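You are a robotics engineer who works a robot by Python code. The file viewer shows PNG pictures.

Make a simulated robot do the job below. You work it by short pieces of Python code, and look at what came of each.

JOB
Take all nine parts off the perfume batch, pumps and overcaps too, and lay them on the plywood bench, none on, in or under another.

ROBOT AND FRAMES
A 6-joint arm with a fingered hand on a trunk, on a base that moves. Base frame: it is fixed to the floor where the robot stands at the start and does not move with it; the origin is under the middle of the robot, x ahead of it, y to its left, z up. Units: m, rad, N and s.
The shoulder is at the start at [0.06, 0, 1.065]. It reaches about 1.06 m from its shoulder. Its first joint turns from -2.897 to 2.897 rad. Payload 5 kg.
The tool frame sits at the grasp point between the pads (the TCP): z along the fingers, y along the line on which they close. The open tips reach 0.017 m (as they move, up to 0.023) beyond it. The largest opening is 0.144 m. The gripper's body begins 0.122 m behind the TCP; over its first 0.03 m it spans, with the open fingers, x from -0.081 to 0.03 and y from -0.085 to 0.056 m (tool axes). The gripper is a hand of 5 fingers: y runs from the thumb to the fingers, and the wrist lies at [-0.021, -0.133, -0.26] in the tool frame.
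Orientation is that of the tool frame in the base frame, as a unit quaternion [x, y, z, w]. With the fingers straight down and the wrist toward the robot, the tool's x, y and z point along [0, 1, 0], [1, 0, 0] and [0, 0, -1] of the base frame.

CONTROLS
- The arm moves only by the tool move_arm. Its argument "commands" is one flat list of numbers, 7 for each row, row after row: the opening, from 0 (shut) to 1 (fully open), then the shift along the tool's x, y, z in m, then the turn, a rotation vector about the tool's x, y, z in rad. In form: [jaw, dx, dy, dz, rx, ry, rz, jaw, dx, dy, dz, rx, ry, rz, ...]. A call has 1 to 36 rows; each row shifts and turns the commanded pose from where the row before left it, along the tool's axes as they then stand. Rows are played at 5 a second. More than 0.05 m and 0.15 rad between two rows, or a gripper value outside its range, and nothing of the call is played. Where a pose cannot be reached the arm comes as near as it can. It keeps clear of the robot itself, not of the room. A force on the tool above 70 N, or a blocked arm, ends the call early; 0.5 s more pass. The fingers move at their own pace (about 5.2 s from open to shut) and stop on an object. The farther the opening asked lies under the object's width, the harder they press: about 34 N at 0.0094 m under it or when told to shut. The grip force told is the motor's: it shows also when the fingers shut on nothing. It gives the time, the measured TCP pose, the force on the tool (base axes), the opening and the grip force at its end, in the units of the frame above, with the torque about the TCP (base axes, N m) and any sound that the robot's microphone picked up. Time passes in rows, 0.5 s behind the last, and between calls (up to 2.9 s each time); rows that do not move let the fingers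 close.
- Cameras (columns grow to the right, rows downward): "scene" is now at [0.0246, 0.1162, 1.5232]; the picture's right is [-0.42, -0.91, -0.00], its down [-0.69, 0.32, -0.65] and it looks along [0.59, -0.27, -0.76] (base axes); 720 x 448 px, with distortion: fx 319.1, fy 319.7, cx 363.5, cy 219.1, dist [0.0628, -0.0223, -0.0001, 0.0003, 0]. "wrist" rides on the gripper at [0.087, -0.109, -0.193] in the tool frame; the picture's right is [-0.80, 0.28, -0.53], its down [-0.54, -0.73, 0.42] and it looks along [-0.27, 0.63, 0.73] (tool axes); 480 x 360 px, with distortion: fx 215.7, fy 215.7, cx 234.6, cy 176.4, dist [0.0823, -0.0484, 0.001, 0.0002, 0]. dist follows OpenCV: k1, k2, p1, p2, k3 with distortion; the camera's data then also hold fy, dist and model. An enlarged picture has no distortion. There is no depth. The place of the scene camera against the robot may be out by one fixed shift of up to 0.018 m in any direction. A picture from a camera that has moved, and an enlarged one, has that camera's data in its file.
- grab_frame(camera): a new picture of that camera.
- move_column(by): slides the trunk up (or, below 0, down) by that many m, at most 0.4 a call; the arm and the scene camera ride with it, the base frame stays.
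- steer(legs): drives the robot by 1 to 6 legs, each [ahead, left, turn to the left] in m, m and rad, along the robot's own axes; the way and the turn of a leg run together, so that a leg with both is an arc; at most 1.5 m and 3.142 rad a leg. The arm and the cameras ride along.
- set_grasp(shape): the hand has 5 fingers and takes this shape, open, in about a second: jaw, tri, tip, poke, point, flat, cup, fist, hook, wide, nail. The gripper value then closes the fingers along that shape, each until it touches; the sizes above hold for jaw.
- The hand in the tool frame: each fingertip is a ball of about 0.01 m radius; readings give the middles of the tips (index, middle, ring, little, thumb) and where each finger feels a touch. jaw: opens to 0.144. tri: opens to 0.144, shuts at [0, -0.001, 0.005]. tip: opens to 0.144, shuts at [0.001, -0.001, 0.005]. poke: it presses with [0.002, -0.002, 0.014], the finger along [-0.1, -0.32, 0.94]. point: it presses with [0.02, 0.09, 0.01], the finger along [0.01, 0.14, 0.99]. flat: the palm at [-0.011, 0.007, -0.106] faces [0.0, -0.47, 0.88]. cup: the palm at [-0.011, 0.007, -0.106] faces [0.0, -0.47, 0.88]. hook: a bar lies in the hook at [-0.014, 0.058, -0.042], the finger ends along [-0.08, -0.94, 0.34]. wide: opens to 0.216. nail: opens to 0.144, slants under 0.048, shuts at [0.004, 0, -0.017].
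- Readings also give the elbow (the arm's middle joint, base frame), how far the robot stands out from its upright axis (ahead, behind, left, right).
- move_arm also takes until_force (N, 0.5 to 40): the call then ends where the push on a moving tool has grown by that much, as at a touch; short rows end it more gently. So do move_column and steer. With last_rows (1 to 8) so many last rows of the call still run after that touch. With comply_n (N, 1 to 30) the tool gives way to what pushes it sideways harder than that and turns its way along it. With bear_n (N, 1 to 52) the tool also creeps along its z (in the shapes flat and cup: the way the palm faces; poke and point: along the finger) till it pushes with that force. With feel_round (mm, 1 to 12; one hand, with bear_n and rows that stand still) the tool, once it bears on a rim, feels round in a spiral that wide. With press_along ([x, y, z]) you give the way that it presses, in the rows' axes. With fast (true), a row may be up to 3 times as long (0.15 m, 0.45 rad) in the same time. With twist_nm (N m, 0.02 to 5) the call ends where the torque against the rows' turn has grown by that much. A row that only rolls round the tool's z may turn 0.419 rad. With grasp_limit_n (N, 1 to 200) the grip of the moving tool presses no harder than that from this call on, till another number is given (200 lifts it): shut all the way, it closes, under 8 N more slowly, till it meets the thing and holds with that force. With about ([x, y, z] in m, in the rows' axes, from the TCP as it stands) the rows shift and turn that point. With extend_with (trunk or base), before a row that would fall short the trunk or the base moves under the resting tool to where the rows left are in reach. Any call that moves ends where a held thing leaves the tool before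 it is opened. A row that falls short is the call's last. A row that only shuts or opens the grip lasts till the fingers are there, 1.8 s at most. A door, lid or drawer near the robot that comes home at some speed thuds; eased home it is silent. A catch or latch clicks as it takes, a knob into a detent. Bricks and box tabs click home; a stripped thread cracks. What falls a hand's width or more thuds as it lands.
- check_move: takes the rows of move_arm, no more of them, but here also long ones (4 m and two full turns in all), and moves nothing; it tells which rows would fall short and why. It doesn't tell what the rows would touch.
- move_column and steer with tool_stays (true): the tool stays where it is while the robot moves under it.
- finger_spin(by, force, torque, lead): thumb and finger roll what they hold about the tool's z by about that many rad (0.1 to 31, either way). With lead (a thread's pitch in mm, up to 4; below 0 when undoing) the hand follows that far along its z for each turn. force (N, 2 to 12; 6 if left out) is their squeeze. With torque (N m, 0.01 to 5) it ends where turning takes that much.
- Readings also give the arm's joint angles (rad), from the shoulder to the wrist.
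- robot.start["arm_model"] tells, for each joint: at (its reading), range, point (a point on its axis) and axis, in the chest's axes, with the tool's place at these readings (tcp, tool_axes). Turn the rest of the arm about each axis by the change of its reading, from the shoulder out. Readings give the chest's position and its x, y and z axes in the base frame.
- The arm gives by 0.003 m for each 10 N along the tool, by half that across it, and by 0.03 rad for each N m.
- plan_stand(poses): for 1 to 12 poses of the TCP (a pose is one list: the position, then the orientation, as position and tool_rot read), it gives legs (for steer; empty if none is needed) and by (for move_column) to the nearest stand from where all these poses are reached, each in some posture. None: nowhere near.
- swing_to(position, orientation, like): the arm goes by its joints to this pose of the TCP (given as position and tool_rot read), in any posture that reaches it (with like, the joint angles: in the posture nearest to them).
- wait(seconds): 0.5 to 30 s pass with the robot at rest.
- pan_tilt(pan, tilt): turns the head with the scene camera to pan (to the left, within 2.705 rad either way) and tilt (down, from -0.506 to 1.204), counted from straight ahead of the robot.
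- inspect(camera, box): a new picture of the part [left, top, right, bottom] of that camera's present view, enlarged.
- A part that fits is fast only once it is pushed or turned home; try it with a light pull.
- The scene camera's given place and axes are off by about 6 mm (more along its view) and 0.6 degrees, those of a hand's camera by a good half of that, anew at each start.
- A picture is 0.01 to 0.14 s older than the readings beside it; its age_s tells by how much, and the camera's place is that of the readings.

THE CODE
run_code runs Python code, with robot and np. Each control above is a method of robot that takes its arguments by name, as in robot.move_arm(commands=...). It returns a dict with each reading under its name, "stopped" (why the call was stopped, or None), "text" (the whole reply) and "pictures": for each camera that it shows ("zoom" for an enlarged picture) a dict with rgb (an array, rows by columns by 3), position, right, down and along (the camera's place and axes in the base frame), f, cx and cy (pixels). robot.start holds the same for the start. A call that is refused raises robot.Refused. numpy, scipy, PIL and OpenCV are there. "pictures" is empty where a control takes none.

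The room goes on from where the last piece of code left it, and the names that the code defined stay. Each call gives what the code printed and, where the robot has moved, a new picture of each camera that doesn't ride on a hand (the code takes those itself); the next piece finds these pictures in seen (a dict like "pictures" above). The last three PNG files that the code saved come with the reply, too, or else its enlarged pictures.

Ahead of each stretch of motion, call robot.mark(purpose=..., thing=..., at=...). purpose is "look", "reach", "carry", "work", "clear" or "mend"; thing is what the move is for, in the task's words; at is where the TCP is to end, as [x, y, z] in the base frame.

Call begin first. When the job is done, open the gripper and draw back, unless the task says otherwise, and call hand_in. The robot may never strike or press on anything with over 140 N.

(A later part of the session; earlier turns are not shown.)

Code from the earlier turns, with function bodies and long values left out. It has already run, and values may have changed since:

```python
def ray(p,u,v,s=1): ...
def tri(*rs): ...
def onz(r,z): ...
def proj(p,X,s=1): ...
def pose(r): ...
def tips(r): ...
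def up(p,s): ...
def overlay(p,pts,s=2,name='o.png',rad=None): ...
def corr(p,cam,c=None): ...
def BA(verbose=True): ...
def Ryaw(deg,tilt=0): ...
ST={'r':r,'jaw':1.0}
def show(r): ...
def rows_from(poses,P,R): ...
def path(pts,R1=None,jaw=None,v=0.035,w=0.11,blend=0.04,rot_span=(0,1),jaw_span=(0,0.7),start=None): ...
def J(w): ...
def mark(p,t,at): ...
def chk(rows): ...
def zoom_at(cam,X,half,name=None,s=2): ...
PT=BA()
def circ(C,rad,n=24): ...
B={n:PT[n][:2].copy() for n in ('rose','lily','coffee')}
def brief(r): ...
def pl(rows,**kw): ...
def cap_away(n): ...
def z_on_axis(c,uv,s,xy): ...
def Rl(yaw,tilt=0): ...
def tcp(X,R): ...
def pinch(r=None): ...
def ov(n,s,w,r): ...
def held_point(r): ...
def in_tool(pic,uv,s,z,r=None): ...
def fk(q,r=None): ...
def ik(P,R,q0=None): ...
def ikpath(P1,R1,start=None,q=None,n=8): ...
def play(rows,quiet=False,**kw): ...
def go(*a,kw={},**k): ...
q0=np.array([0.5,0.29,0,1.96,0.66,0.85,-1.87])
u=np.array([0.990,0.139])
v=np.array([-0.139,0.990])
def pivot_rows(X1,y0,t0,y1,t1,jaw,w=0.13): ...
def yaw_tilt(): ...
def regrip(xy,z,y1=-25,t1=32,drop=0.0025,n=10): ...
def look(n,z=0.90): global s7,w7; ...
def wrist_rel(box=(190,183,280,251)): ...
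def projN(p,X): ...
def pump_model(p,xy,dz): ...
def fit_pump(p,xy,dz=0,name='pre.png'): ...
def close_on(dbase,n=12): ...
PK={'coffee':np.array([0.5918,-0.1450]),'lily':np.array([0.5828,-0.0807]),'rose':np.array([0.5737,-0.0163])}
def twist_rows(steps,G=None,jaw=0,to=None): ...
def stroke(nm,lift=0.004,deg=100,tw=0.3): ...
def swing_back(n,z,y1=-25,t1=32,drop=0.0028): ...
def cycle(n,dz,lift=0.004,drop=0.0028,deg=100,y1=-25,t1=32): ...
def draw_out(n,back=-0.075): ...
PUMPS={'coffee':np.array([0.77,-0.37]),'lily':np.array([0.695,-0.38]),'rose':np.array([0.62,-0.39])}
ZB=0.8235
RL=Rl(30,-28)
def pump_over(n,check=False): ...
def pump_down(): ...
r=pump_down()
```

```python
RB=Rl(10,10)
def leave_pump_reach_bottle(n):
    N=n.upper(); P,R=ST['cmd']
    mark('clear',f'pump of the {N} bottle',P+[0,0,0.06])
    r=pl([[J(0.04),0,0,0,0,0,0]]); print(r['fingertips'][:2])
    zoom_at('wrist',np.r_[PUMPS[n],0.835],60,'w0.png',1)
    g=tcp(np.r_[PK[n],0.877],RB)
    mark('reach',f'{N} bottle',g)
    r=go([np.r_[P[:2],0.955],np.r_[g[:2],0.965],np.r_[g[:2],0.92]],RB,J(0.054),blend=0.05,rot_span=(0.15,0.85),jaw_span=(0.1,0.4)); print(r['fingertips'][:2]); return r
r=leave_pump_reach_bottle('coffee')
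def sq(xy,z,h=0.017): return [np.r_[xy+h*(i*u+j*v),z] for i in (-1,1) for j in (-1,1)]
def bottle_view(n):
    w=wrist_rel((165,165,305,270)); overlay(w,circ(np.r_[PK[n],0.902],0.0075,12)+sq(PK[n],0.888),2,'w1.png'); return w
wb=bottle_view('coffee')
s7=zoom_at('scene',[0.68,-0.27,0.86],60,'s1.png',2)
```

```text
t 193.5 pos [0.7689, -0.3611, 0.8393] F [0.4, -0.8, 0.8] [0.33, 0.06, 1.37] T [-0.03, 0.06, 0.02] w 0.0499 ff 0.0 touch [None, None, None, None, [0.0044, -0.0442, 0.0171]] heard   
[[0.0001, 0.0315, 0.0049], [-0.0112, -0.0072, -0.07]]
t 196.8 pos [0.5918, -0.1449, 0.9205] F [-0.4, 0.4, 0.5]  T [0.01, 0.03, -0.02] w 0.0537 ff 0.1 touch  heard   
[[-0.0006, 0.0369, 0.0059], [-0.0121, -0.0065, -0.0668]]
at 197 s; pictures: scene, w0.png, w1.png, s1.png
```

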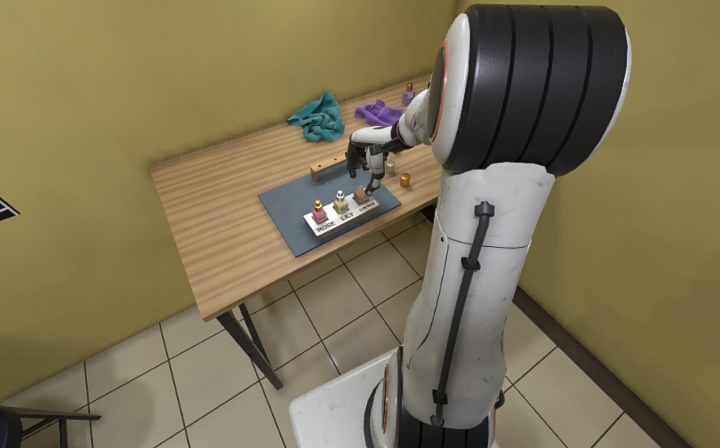

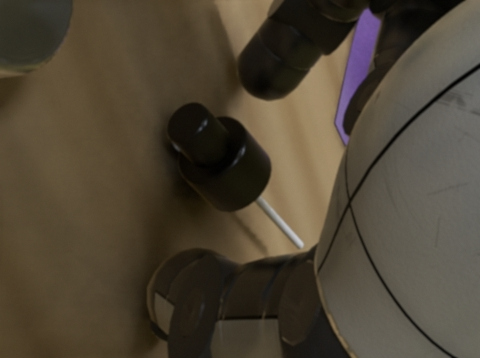

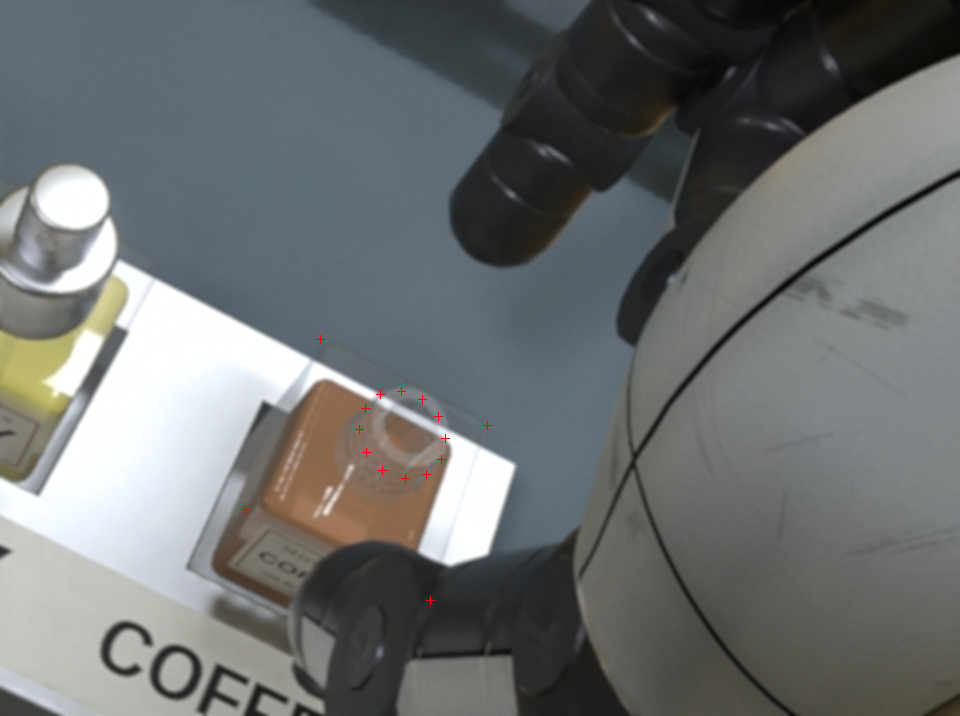

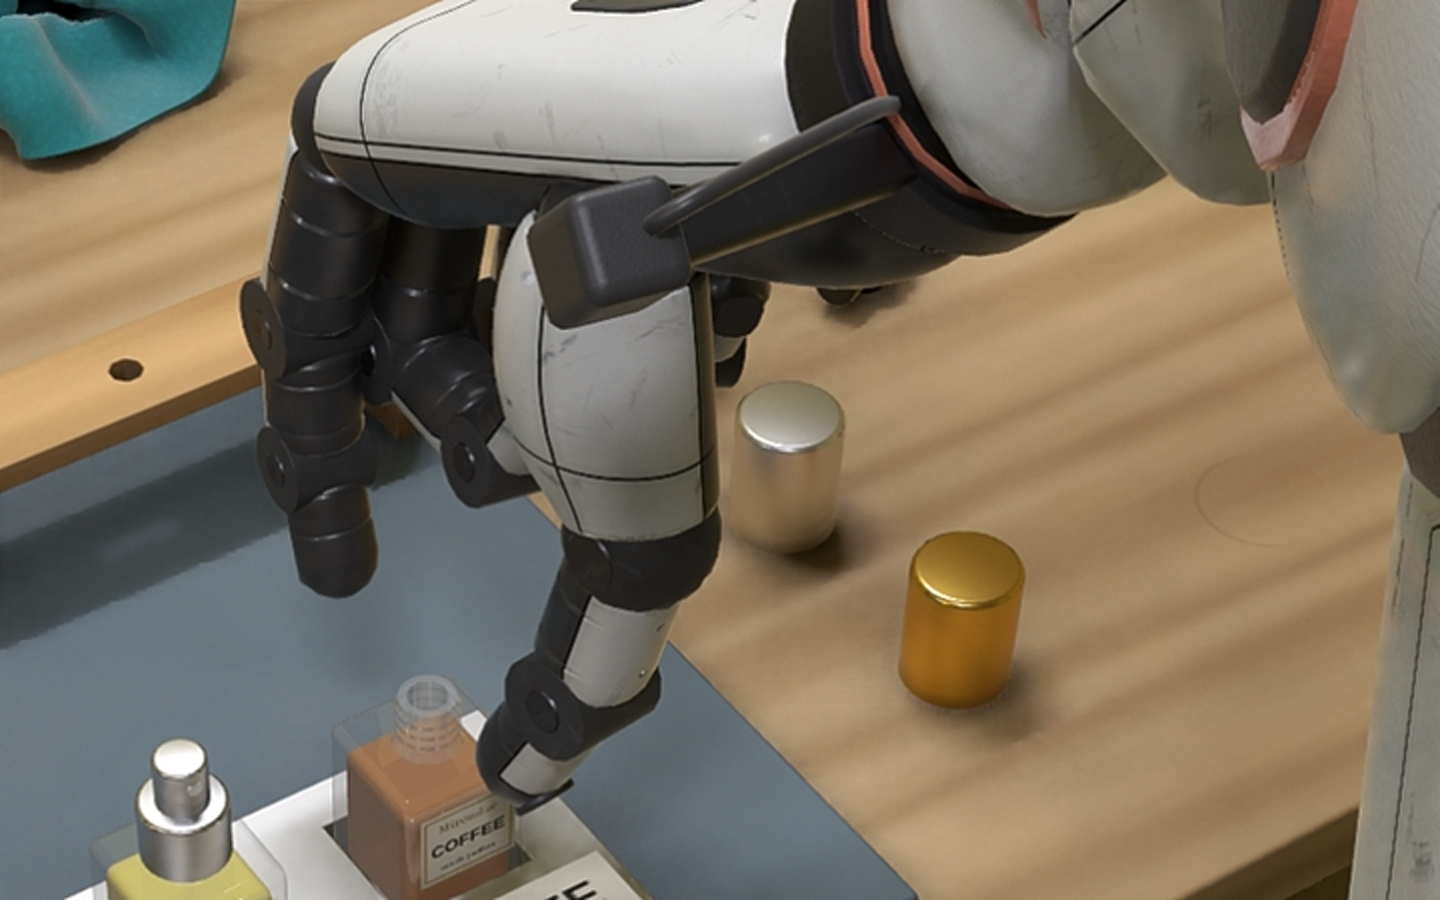

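```python
BOT={'coffee':np.array([0.735,0.195]),'lily':np.array([0.65,0.183]),'rose':np.array([0.565,0.171])}
def take_bottle(n,dxy=(0,0)):
    N=n.upper(); g=tcp(np.r_[PK[n]+dxy,0.877],RB)
    go([g],RB,J(0.054),v=0.016)
    r=pl([[0,0,0,0,0,0,0]],grasp_limit_n=14); print(r['fingertips'])
    t=r.get('touch'); assert t and t[0] and t[4] and r['gripper_width']>0.02
    mark('carry',f'{N} bottle',np.r_[BOT[n],0.872])
    r=go([ST['cmd'][0]+[0,0,0.035]],None,0,v=0.009)
    zoom_at('scene',np.r_[PK[n],0.90],40,'s1.png',1); zoom_at('wrist',np.r_[PK[n],0.90],65,'w1.png',2); return r
r=take_bottle('coffee')
```

```text
t 198.3 pos [0.5927, -0.1474, 0.8823] F [0.5, 0.2, -0.5]  T [0.01, -0.01, -0.01] w 0.0537 ff 0.1 touch  heard   
t 200.3 pos [0.5923, -0.1474, 0.8824] F [-1.1, 0.4, 0.2] [-0.29, -0.11, 0.06] T [-0.02, 0.04, 0.0] w 0.0283 ff 13.9 touch [[0.0001, 0.0161, 0.0052], None, None, None, [0.0004, -0.0179, 0.005]] heard   
[[-0.0002, 0.0224, 0.0058], [-0.013, -0.0062, -0.0769], [-0.0352, -0.0089, -0.0867], [-0.0501, -0.0094, -0.0963], [-0.0001, -0.0256, 0.0036]]
t 202.4 pos [0.5934, -0.1468, 0.917] F [-0.5, 0.0, -0.9]  T [0.03, 0.0, 0.01] w 0.0283 ff 13.9 touch [[0.0002, 0.0148, 0.0049], None, None, None, [-0.0004, -0.017, 0.005]] heard
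at 202 s; pictures: scene, s1.png, w1.png
```

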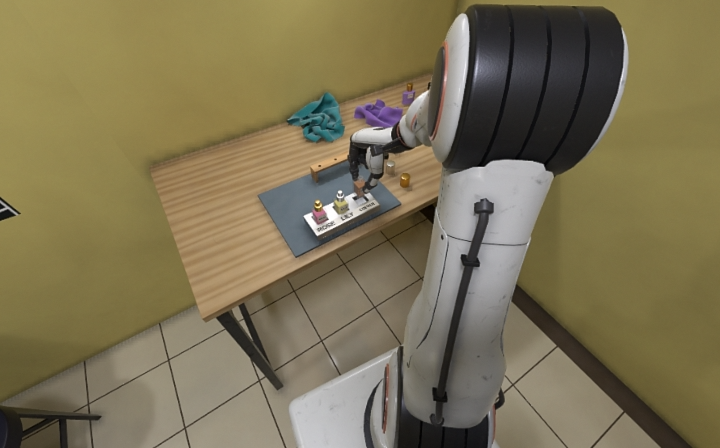

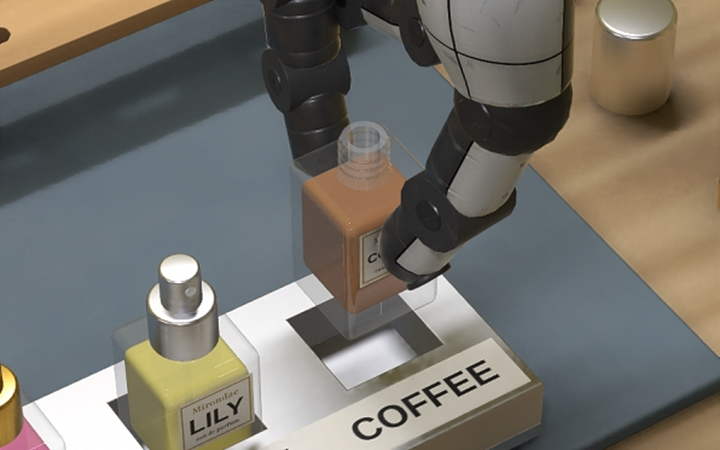

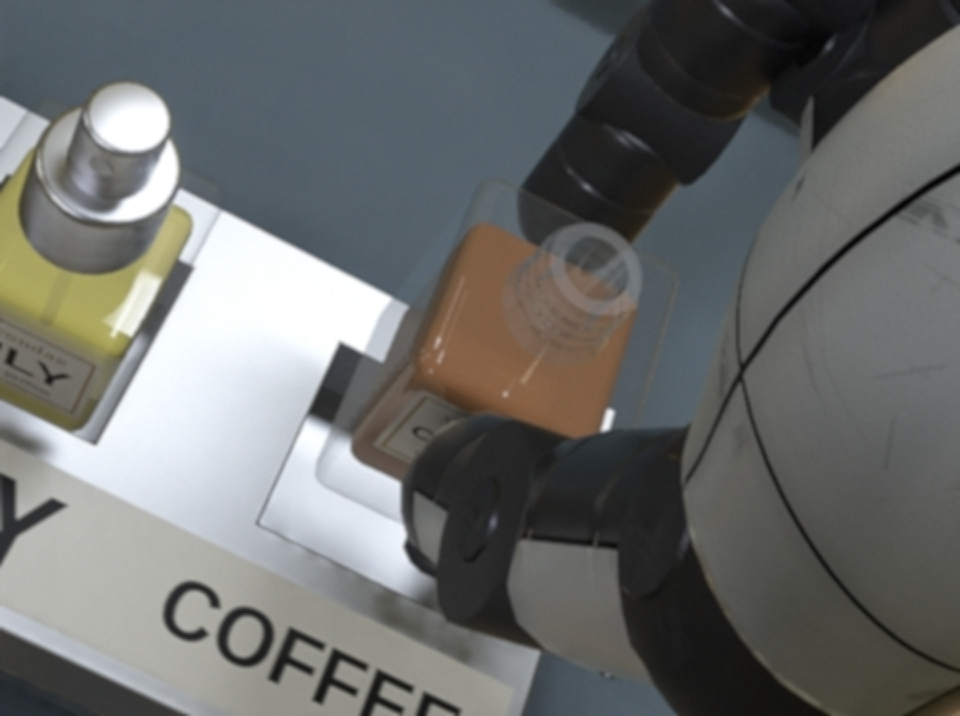

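```python
RS=Rl(45,10)
def put_bottle(n,zc=1.0,z0=0.880,nrows=14):
    d=tcp(np.r_[BOT[n],0.87],RS)[:2]; P,_=ST['cmd']
    r=go([np.r_[P[:2],zc],np.r_[d,zc-0.01],np.r_[d,z0]],RS,0,v=0.028,blend=0.04,rot_span=(0.1,0.75)); print(r['joint angles'])
    R=ST['cmd'][1]
    r=pl([[0,*(R.T@[0,0,-0.0015]),0,0,0]]*nrows,until_force=3)
    zoom_at('scene',np.r_[BOT[n],0.86],45,'s1.png',1); zoom_at('wrist',np.r_[BOT[n],0.86],65,'w1.png',2); return r
r=put_bottle('coffee')
```

```text
t 207.9 pos [0.7362, 0.1939, 0.8801] F [0.3, -0.3, -1.1]  T [0.0, -0.04, 0.03] w 0.0284 ff 13.8 touch [[-0.0001, 0.0166, 0.0044], None, None, None, [0.0001, -0.0167, 0.0046]] heard   
[-0.07, 0.679, 0.0, 1.461, 0.667, 0.859, -1.478]
t 210.8 pos [0.7362, 0.193, 0.8664] F [-0.3, -0.4, -0.1]  T [-0.02, 0.0, 0.0] w 0.0284 ff 13.9 touch [[0.0, 0.0173, 0.0054], None, None, None, [-0.0004, -0.0169, 0.0054]] heard  STOP stopped in row 12: the force on the tool changed by as much as was asked; the commanded pose now lies on the row's line, as far along as the tool got
at 211 s; pictures: scene, s1.png, w1.png
```

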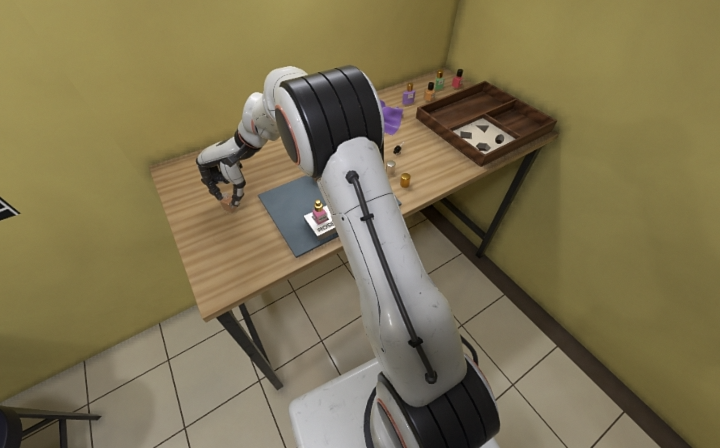

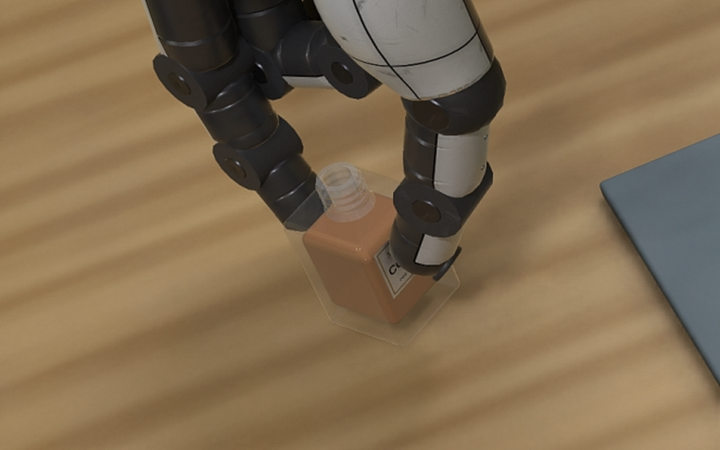

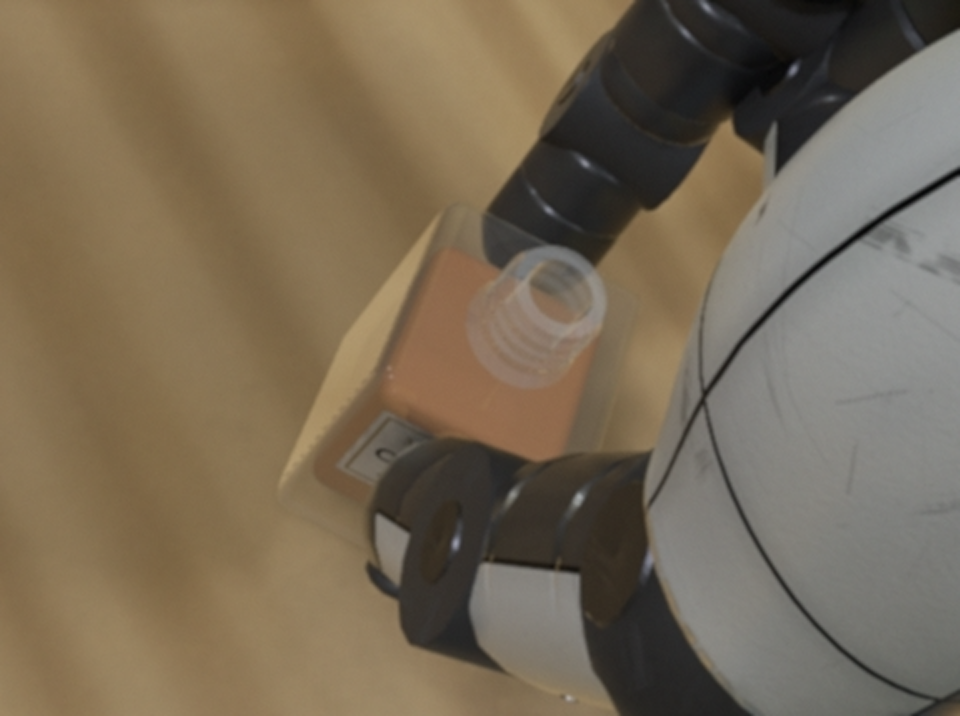

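```python
for n,ya,yb in (('lily',-20,88),('rose',-14,94)):
    q,_=ik(np.r_[PK[n],0.907],Rl(30,32),q0)
    qa,_,m=ikpath(np.r_[PK[n],0.907],Rl(ya,32),(np.r_[PK[n],0.907],Rl(30,32)),q); qb,_,_=ikpath(np.r_[PK[n],0.915],Rl(yb,32),(np.r_[PK[n],0.907],Rl(30,32)),q); print(n,qa.round(2),qb.round(2))
def leave_bottle_reach_pump(nb,n,y1):
    P,R=ST['cmd']
    mark('clear',f'{nb.upper()} bottle',P+[0,0,0.07])
    r=pl([[J(0.056),0,0,0,0,0,0]]); print(r['fingertips'][:2])
    Rg=Rl(y1,32); g=tcp(np.r_[PK[n]+[-0.0003,-0.0008],0.9018],Rg)
    mark('reach',f'pump of the {n.upper()} bottle',g)
    r=go([np.r_[P[:2],0.985],np.r_[g[:2],0.985],g+[0,0,0.012]],Rg,J(0.04),blend=0.05,rot_span=(0.2,0.9),jaw_span=(0.25,0.3)); print(r['fingertips'][:2],r['joint angles'])
    e,a,b=fit_pump(wrist_rel(),PK[n],0); return e+0.0008*b,g
e,g=leave_bottle_reach_pump('coffee','lily',-20)
s7=zoom_at('scene',np.r_[PK['lily'],0.90],40,'s1.png',1)
```

```text
lily [ 0.49  0.15  0.    2.33  1.52  0.6  -1.58] [ 0.34  0.96  0.    0.99 -0.36  2.39 -2.59]
rose [ 0.37  0.11  0.    2.38  1.55  0.59 -1.6 ] [ 0.22  0.9   0.    1.09 -0.31  2.31 -2.55]
t 212.5 pos [0.7361, 0.1931, 0.866] F [-0.7, 0.0, -0.5] [0.18, 0.01, 0.5] T [0.03, 0.02, 0.02] w 0.0552 ff 0.0 touch  heard   
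[[0.0003, 0.0382, 0.006], [-0.0123, -0.0051, -0.0671]]
t 217.1 pos [0.5846, -0.0847, 0.9188] F [0.2, -0.4, 0.1]  T [0.0, 0.01, 0.0] w 0.0413 ff 0.0 touch  heard   
[[-0.0002, 0.0304, 0.0066], [-0.0113, -0.0046, -0.0657]] [0.489, 0.126, 0.0, 2.316, 1.464, 0.599, -1.511]
collar at [ 0.5803 -0.0827] along pinch -0.0020, to the left -0.0022 score 1.31 0.35
at 217 s; pictures: scene, pre.png, s1.png
```

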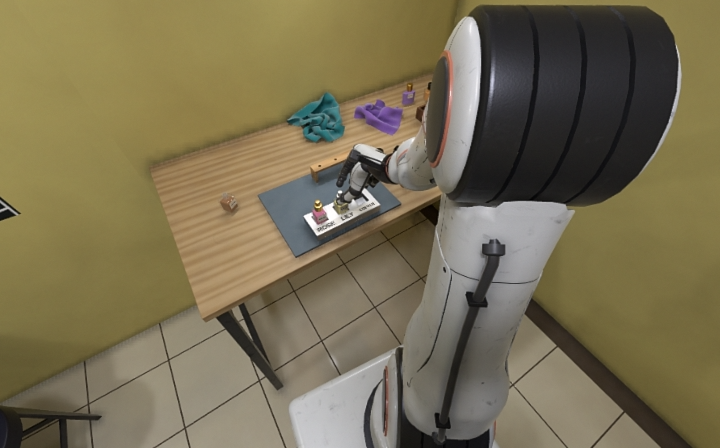

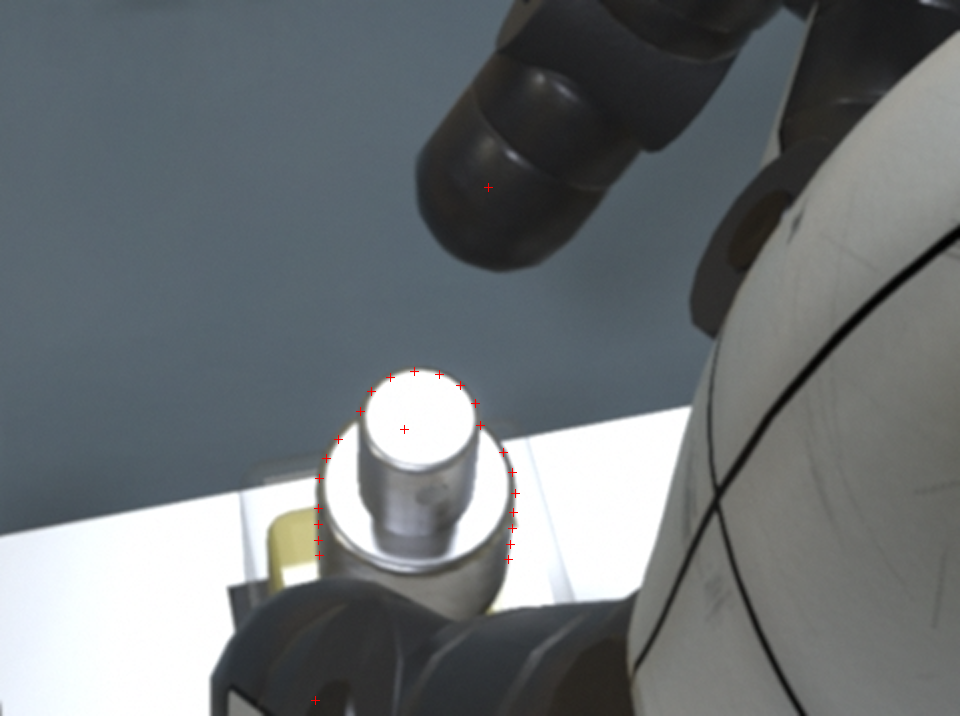

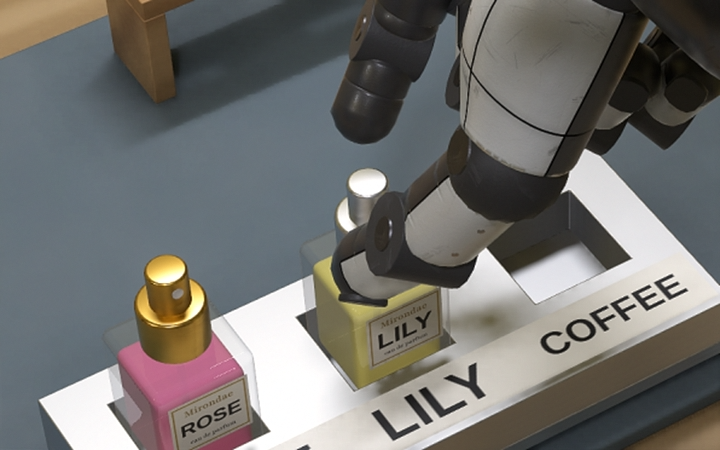

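```python
def first_stroke(n,e,g):
    P,R=ST['cmd']
    go([np.r_[(P+e)[:2],g[2]]],None,None,v=0.008)
    close_on([0,0,0],n=15)
    mark('work',f'pump of the {n.upper()} bottle',np.r_[PK[n],0.912])
    r=stroke(n,0.0012,108); look(n); return r
r=first_stroke('lily',e*0.85,g); print(r['joint angles'],r['fingertips'])
```

```text
t 218.2 pos [0.5811, -0.0844, 0.9052] F [-0.3, 0.2, -0.1]  T [0.02, 0.01, -0.01] w 0.0413 ff 0.1 touch  heard   
t 220.1 pos [0.581, -0.0844, 0.9053] F [0.1, -0.4, -0.5] [-0.12, -0.21, 0.03] T [-0.01, 0.02, 0.02] w 0.0168 ff 15.2 touch [[0.0028, 0.0067, 0.0053], None, None, None, [0.001, -0.0136, 0.0044]] heard   
[0.0022, 0.0136, 0.0057] [-0.0125, -0.0046, -0.0751] [-0.0001, -0.0224, 0.0037]
t 224.4 pos [0.5841, -0.0792, 0.9067] F [-13.5, -2.7, 5.2]  T [-0.05, 0.05, -0.11] w 0.0101 ff 15.4 touch [[-0.0021, 0.0027, 0.003], None, None, None, [-0.0013, -0.0158, 0.0034]] heard   
[0.332, 0.97, 0.0, 0.991, -0.335, 2.356, -2.559] [[0.0018, 0.0083, 0.0049], [-0.012, -0.0031, -0.0837], [-0.0358, -0.006, -0.0928], [-0.0533, -0.007, -0.1007], [0.0028, -0.0176, 0.0043]]
at 224 s; pictures: scene, s1.png, w1.png
```

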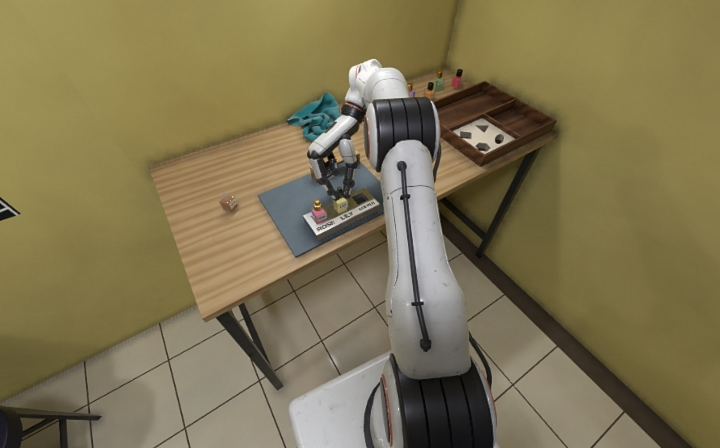

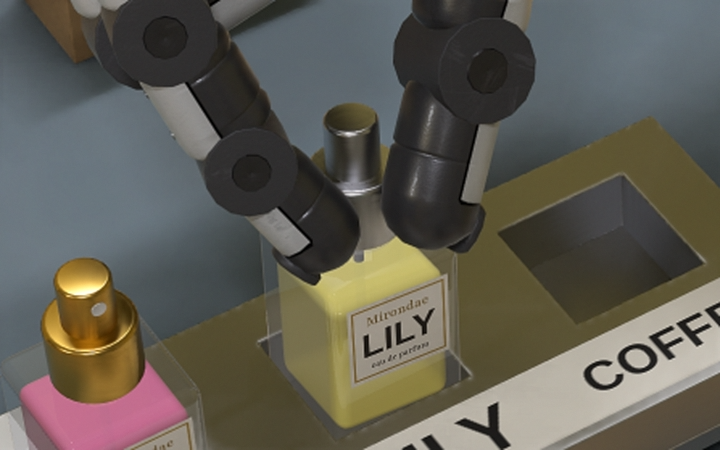

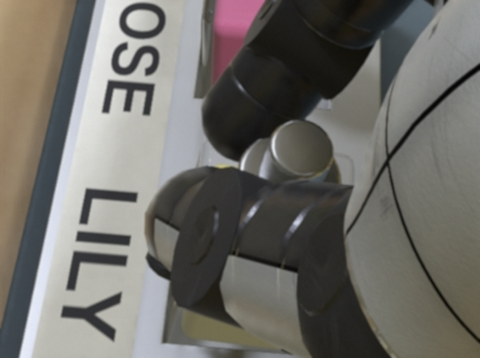

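```python
r=pl([[J(0.038),0,0,0,0,0,0]]); print(r['fingertips'])
e,a,b=fit_pump(wrist_rel(),PK['lily'],0.0005)
s7=zoom_at('scene',np.r_[PK['lily'],0.88],45,'s1.png',2)
c=corr(s7,'scene'); overlay(c,[PT['nestFL'],PT['nestFR']]+circ(np.r_[PK['lily'],0.9205],0.006,8),2,'s1.png')
```

```text
t 226.5 pos [0.585, -0.0782, 0.9079] F [0.6, -0.5, -0.7] [-3.52, -0.48, 1.16] T [0.0, 0.01, -0.01] w 0.0388 ff 0.1 touch  heard   
[[0.0002, 0.0304, 0.0055], [-0.0121, -0.0053, -0.0681], [-0.036, -0.0087, -0.0787], [-0.0517, -0.011, -0.088], [0.0, -0.0304, 0.0042]]
collar at [ 0.587  -0.0807] along pinch -0.0015, to the left -0.0043 score 1.06 0.36
at 226 s; pictures: scene, pre.png, s1.png
```

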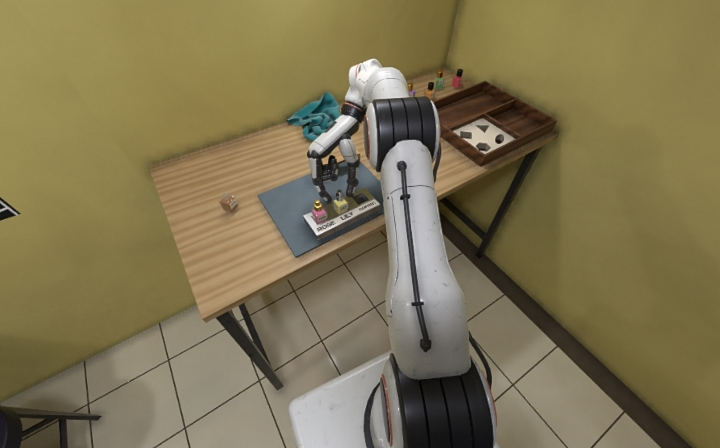

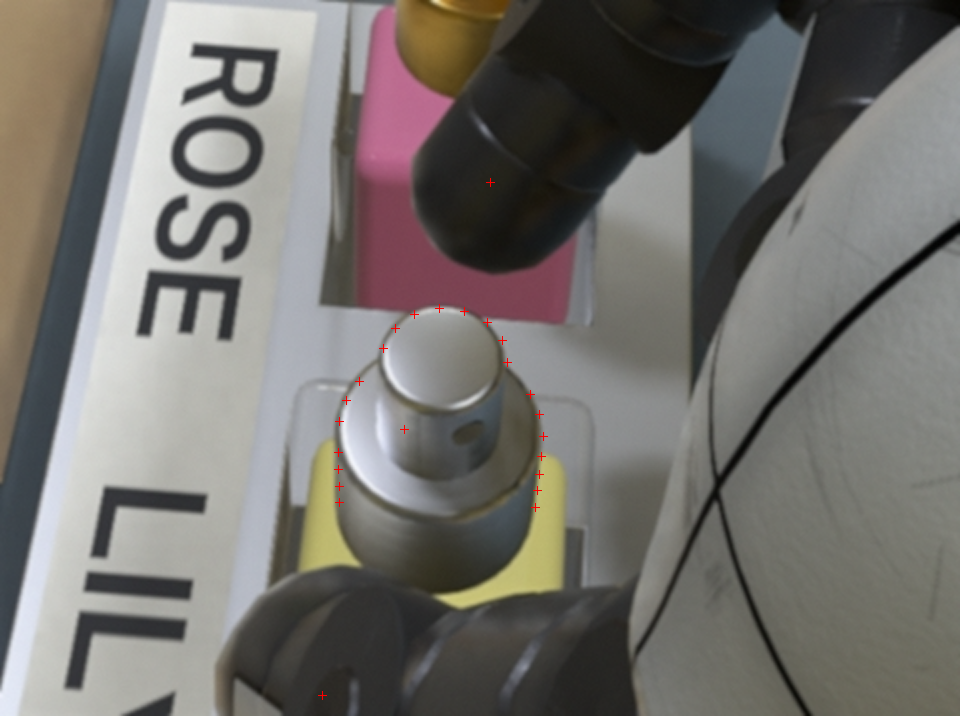

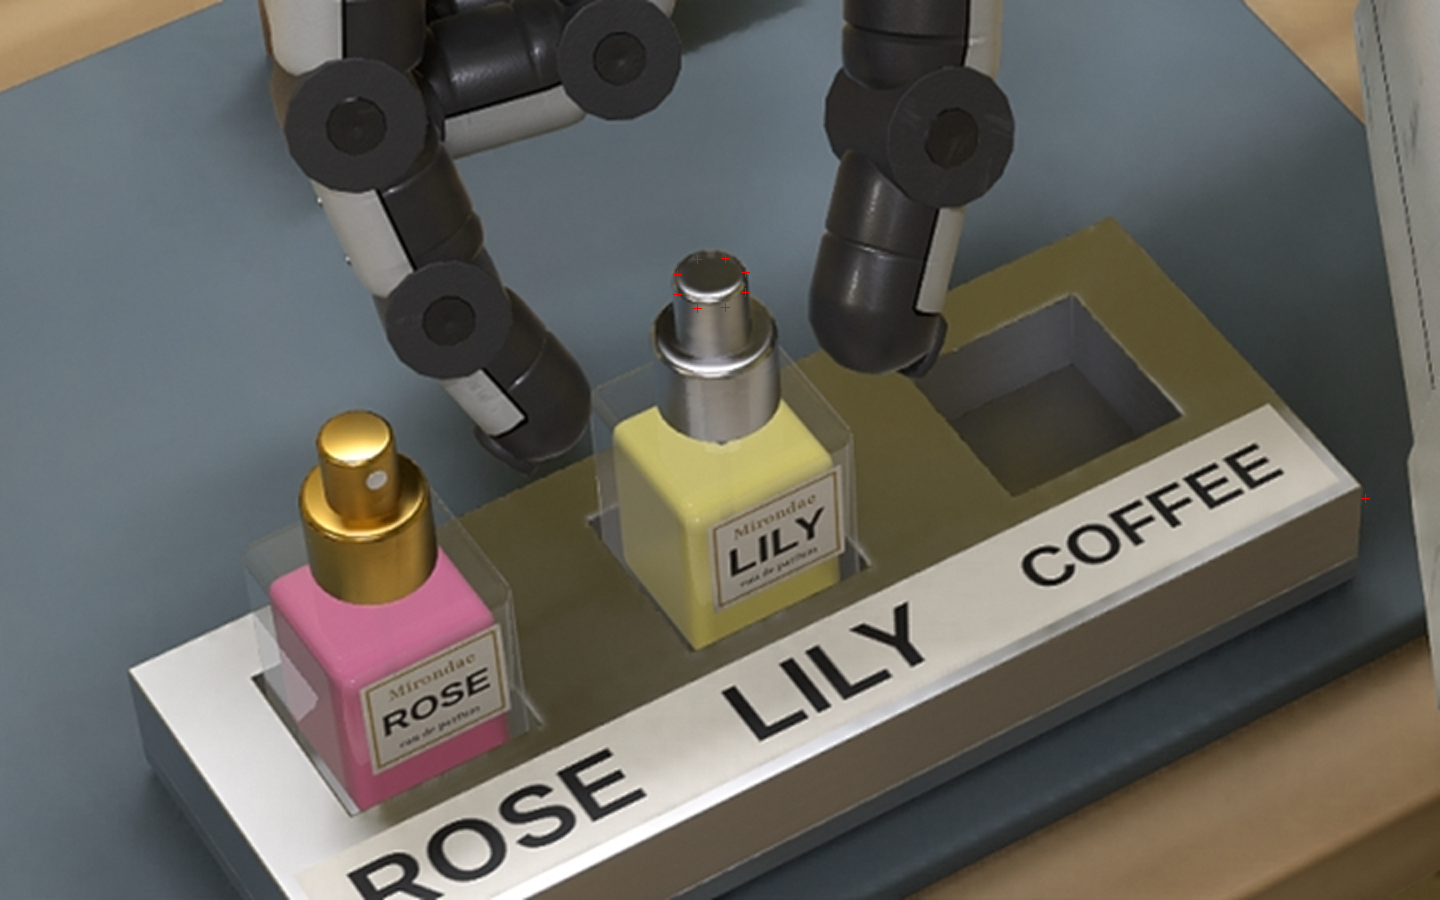

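```python
PK['lily']=PK['lily']+[0.0012,0]
def swing_back(n,z,y1=-25,t1=32,drop=0):
    if ST['jaw']<0.1: play([[J(0.038),0,0,0,0,0,0]],quiet=True)
    y0,t0=yaw_tilt()
    r=play(pivot_rows(np.r_[PK[n]+AIM,z],y0,t0,y1,t1,J(0.038)),quiet=True); print(r['position'],r['fingertips'][:2],r['stopped'],r.get('heard')); return r
AIM=np.array([-0.0003,-0.0008])
def cycle(n,dz,y1,lift=0.002,deg=108):
    r=swing_back(n,0.9016+dz,y1,32)
    e,a,b=fit_pump(wrist_rel(),PK[n],dz); e=e+0.0006*b
    assert r['fingertips'][0][0]<0.003,'index aside'
    assert np.linalg.norm(e)<0.005
    close_on(e,n=12); r=stroke(n,lift,deg); look(n)
    assert not r['stopped'] and np.linalg.norm(r['ft_force'])<5 and r['fingertips'][0][1]-r['fingertips'][4][1]>0.033, 'check stroke'
    return r
for k in (1,2): r=cycle('lily',0.00066*k,-20)
```

```text
[0.5839, -0.0833, 0.9065] [[0.0003, 0.0288, 0.0057], [-0.0121, -0.0049, -0.0669]] None None
collar at [ 0.583  -0.0829] along pinch 0.0000, to the left -0.0020 score 1.26 0.4
t 232.0 pos [0.5844, -0.0853, 0.9071] F [-0.5, -0.2, -0.6]  T [0.02, 0.01, 0.01] w 0.0152 ff 12.1 touch [[0.0022, 0.008, 0.0051], None, None, None, [0.0004, -0.0133, 0.0042]] heard   
[0.0011, 0.015, 0.0055] [-0.0122, -0.0057, -0.0747] [0.0001, -0.0205, 0.0043]
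t 235.5 pos [0.5879, -0.0783, 0.9095] F [-0.4, 0.5, -0.6]  T [0.01, -0.03, 0.0] w 0.0147 ff 12.0 touch [[0.0013, 0.0083, 0.0065], None, None, None, [0.0006, -0.0132, 0.0044]] heard   
[0.584, -0.0846, 0.9072] [[0.0004, 0.0286, 0.0061], [-0.0118, -0.0064, -0.0676]] None None
collar at [ 0.5832 -0.0822] along pinch -0.0002, to the left -0.0009 score 1.26 0.39
t 242.3 pos [0.5847, -0.086, 0.907] F [0.3, -0.3, 0.4] [-0.21, -0.05, 0.26] T [0.03, -0.02, -0.05] w 0.019 ff 11.6 touch [[0.0015, 0.0089, 0.0048], None, None, None, [0.0021, -0.0124, 0.002]] heard   
[0.0003, 0.0158, 0.005] [-0.0115, -0.0047, -0.0754] [-0.0001, -0.0211, 0.0038]
t 245.8 pos [0.5881, -0.0787, 0.9081] F [-0.7, 0.7, -0.1]  T [0.03, -0.08, -0.03] w 0.0187 ff 11.9 touch [[0.0019, 0.0076, 0.0054], None, None, None, [0.0016, -0.0111, 0.0038]] heard
at 246 s; pictures: scene, pre.png, s1.png, w1.png
```

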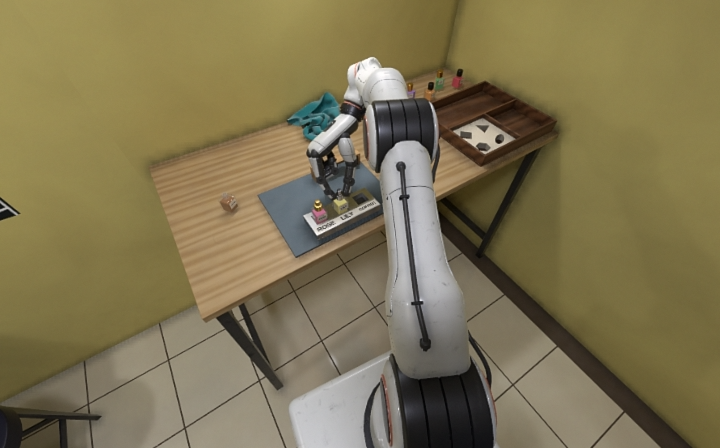

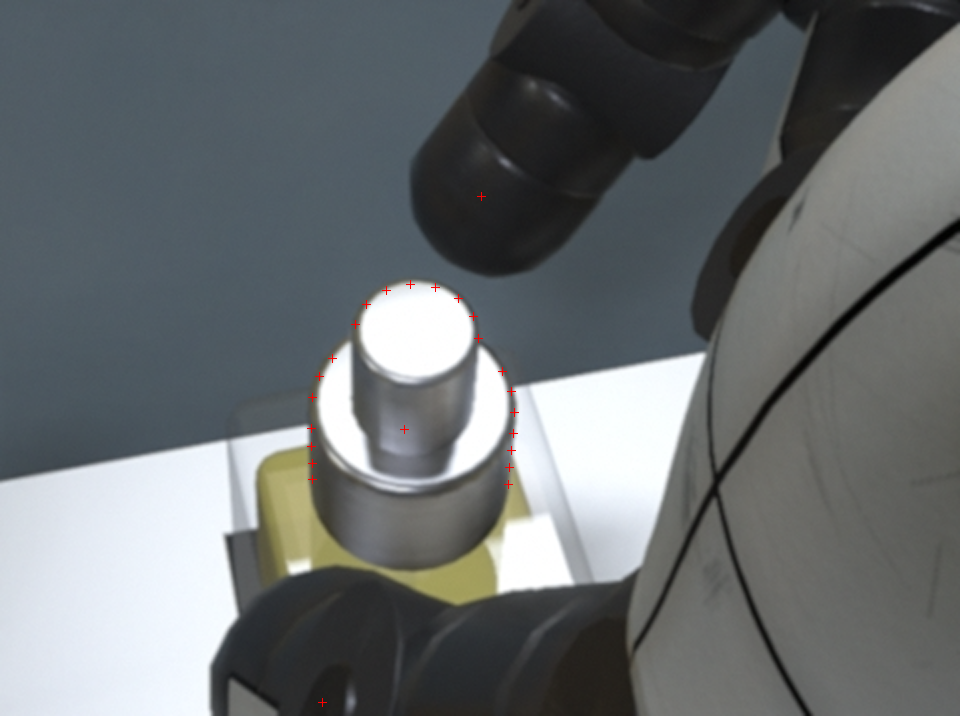

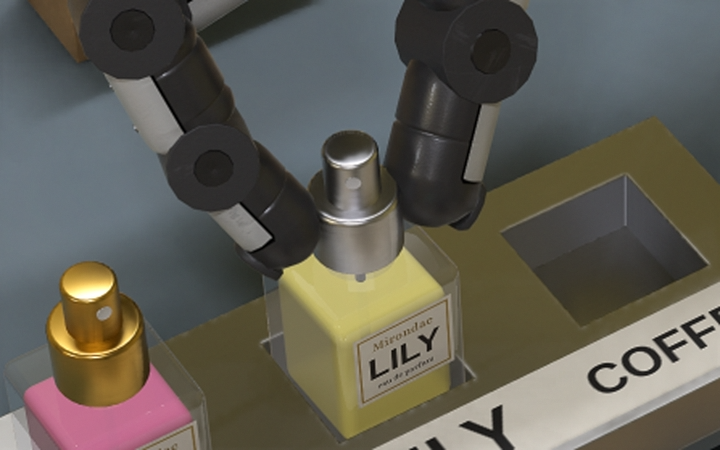

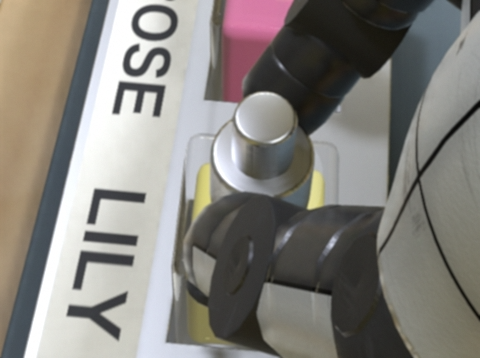

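```python
AIM=np.array([-0.0007,-0.0013])
for k in (3,4,5): r=cycle('lily',0.00066*k,-20)
r=cycle('lily',0.00066*6,-20,lift=0.005)
```

```text
[0.5837, -0.0866, 0.9073] [[-0.0007, 0.0285, 0.0057], [-0.0122, -0.0049, -0.0671]] None None
collar at [ 0.5825 -0.0819] along pinch -0.0009, to the left -0.0000 score 1.3 0.38
t 253.1 pos [0.5833, -0.0856, 0.9064] F [0.7, -0.1, 0.4]  T [0.0, 0.0, -0.05] w 0.0162 ff 11.6 touch [[0.0023, 0.0084, 0.0052], None, None, None, [0.0016, -0.0123, 0.0041]] heard   
[0.0012, 0.0165, 0.0056] [-0.0126, -0.0049, -0.0747] [-0.0001, -0.0204, 0.0033]
t 256.6 pos [0.5893, -0.0783, 0.9103] F [-0.1, 0.5, -0.8]  T [0.0, -0.04, -0.03] w 0.0166 ff 11.4 touch [[0.0016, 0.009, 0.0049], None, None, None, [0.0021, -0.0117, 0.0043]] heard   
[0.5839, -0.0855, 0.9096] [[-0.0001, 0.0291, 0.0064], [-0.0123, -0.0054, -0.0664]] None None
collar at [ 0.5827 -0.0814] along pinch -0.0008, to the left 0.0003 score 1.27 0.38
t 263.9 pos [0.5837, -0.0827, 0.9078] F [0.9, 0.3, 0.2]  T [-0.03, 0.02, 0.01] w 0.0179 ff 11.7 touch [[0.0011, 0.0082, 0.005], None, None, None, [0.0014, -0.0126, 0.0036]] heard   
[0.0021, 0.0148, 0.0048] [-0.0114, -0.0054, -0.0759] [-0.0004, -0.0213, 0.0043]
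t 267.4 pos [0.5877, -0.0792, 0.9097] F [0.1, -0.6, -2.0]  T [0.01, 0.01, -0.01] w 0.0179 ff 11.8 touch [[0.0012, 0.0088, 0.0046], None, None, None, [0.0012, -0.0131, 0.0036]] heard   
[0.5831, -0.0854, 0.9092] [[0.0003, 0.029, 0.0058], [-0.0132, -0.0064, -0.0686]] None None
collar at [ 0.5835 -0.0814] along pinch 0.0001, to the left 0.0006 score 1.26 0.38
t 274.5 pos [0.5835, -0.084, 0.9085] F [-0.7, -0.3, 0.0]  T [-0.04, -0.03, -0.01] w 0.014 ff 11.9 touch [[0.0011, 0.0082, 0.0048], None, None, None, [0.001, -0.0128, 0.0042]] heard   
[0.001, 0.0144, 0.0056] [-0.0115, -0.0044, -0.0754] [-0.0007, -0.0208, 0.0039]
t 278.1 pos [0.5867, -0.079, 0.9105] F [-0.4, 0.3, 0.2]  T [-0.02, 0.01, 0.01] w 0.0131 ff 12.1 touch [[0.0013, 0.0081, 0.0051], None, None, None, [0.0002, -0.0126, 0.0037]] heard   
[0.5838, -0.0854, 0.9103] [[0.0003, 0.0304, 0.0061], [-0.0124, -0.0048, -0.0668]] None None
collar at [ 0.5827 -0.0822] along pinch -0.0005, to the left -0.0004 score 1.26 0.38
t 285.2 pos [0.5828, -0.0844, 0.9115] F [-0.9, 0.7, 0.5] [-0.18, 0.2, 0.22] T [-0.02, 0.04, 0.02] w 0.0167 ff 12.0 touch [[0.0007, 0.01, 0.0045], None, None, None, [0.0003, -0.0104, 0.0044]] heard   
[0.0008, 0.0167, 0.0065] [-0.0123, -0.005, -0.0753] [-0.0006, -0.0188, 0.004]
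t 289.2 pos [0.5869, -0.0797, 0.9149] F [0.3, -0.6, 0.3]  T [0.0, -0.03, 0.01] w 0.0167 ff 12.1 touch [[0.0011, 0.0103, 0.0051], None, None, None, [-0.0004, -0.0098, 0.0041]] heard
at 289 s; pictures: scene, pre.png, s1.png, w1.png
```

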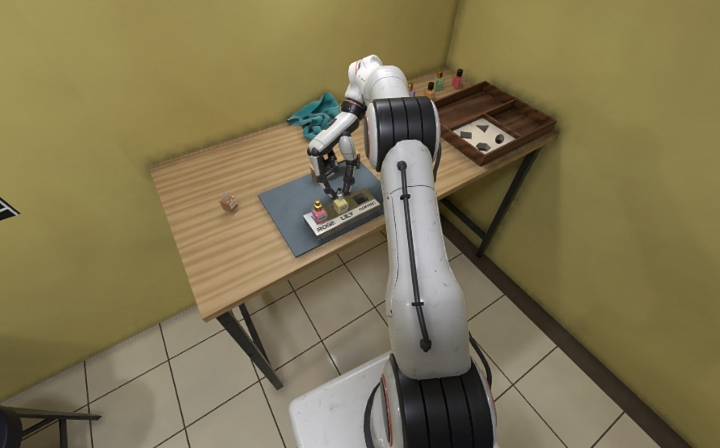

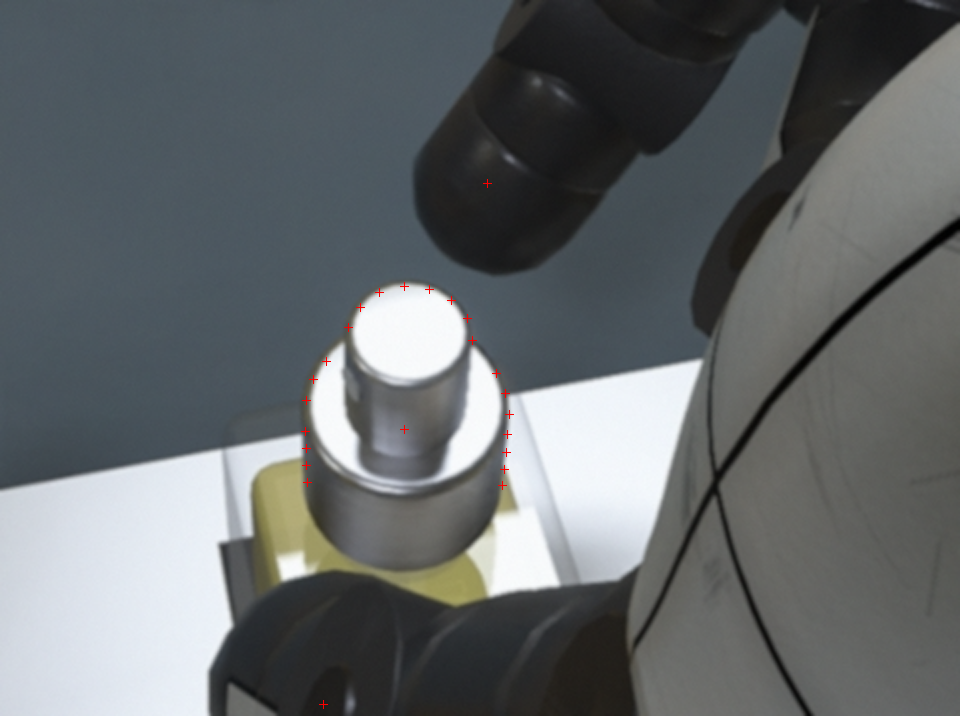

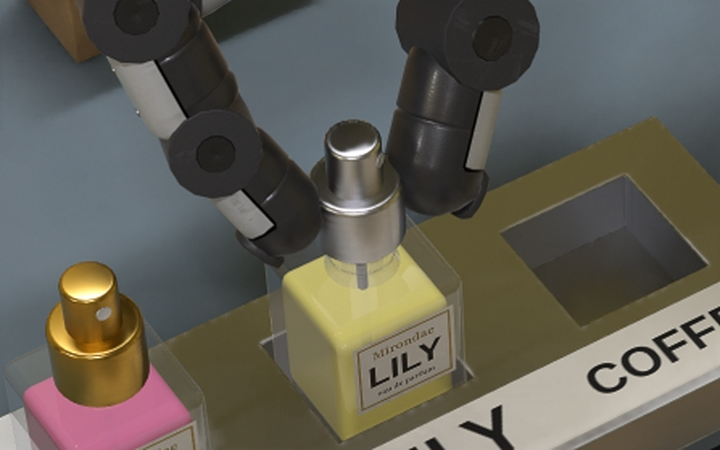

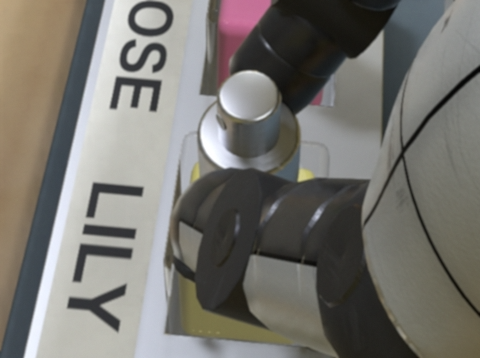

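```python
r=draw_out('lily',back=-0.1)
s7=zoom_at('scene',np.r_[B['lily'],0.93],40,'s0.png',1)
```

```text
t 291.2 pos [0.586, -0.0808, 0.9801] F [0.1, -0.1, -1.0]  T [-0.02, 0.0, 0.03] w 0.0167 ff 11.4 touch [[0.0016, 0.0098, 0.0049], None, None, None, [0.0003, -0.0112, 0.0035]] heard
at 291 s; pictures: scene, s0.png
```

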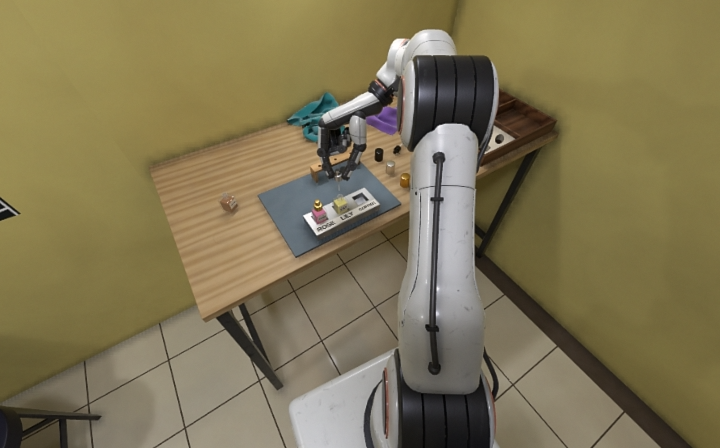

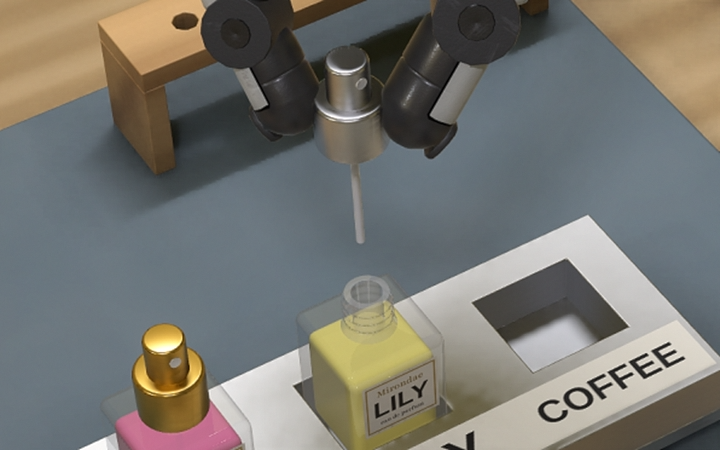

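```python
print(onz(ray(corr(seen['scene'],'scene'),397.5,149),0.834))
PUMPS['lily']=np.array([0.692,-0.392]);PUMPS['rose']=np.array([0.615,-0.412])
r=pump_over('lily'); print(r['joint angles'])
r=pump_down()
s7=zoom_at('scene',np.r_[PUMPS['lily'],0.84],35,'s1.png',1); w7=zoom_at('wrist',np.r_[PUMPS['lily'],0.835],70,'w1.png',2)
```

```text
[ 0.7675 -0.3625  0.834 ]
t 295.0 pos [0.692, -0.3892, 0.8591] F [0.3, 0.0, -0.2]  T [-0.04, -0.03, -0.02] w 0.0166 ff 11.9 touch [[0.0005, 0.0106, 0.0049], None, None, None, [0.0, -0.0114, 0.0043]] heard   
[0.693, 0.654, 0.0, 1.597, 1.059, 0.62, -2.545]
t 298.2 pos [0.689, -0.3863, 0.8392] F [-0.6, 0.5, 2.7]  T [-0.04, 0.01, 0.01] w 0.0158 ff 5.1 touch [[0.0008, 0.0088, 0.0049], None, None, None, [0.0003, -0.0137, 0.0066]] heard  STOP stopped in row 13: the force on the tool changed by as much as was asked; the commanded pose now lies on the row's line, as far along as the tool got
[ 0.6889 -0.3878  0.8345] [[0.0016, 0.0174, 0.0045], [-0.0122, -0.0042, -0.0811], [-0.0352, -0.0056, -0.0921], [-0.0519, -0.0089, -0.0985], [0.0006, -0.0195, 0.005]]
at 298 s; pictures: scene, s1.png, w1.png
```

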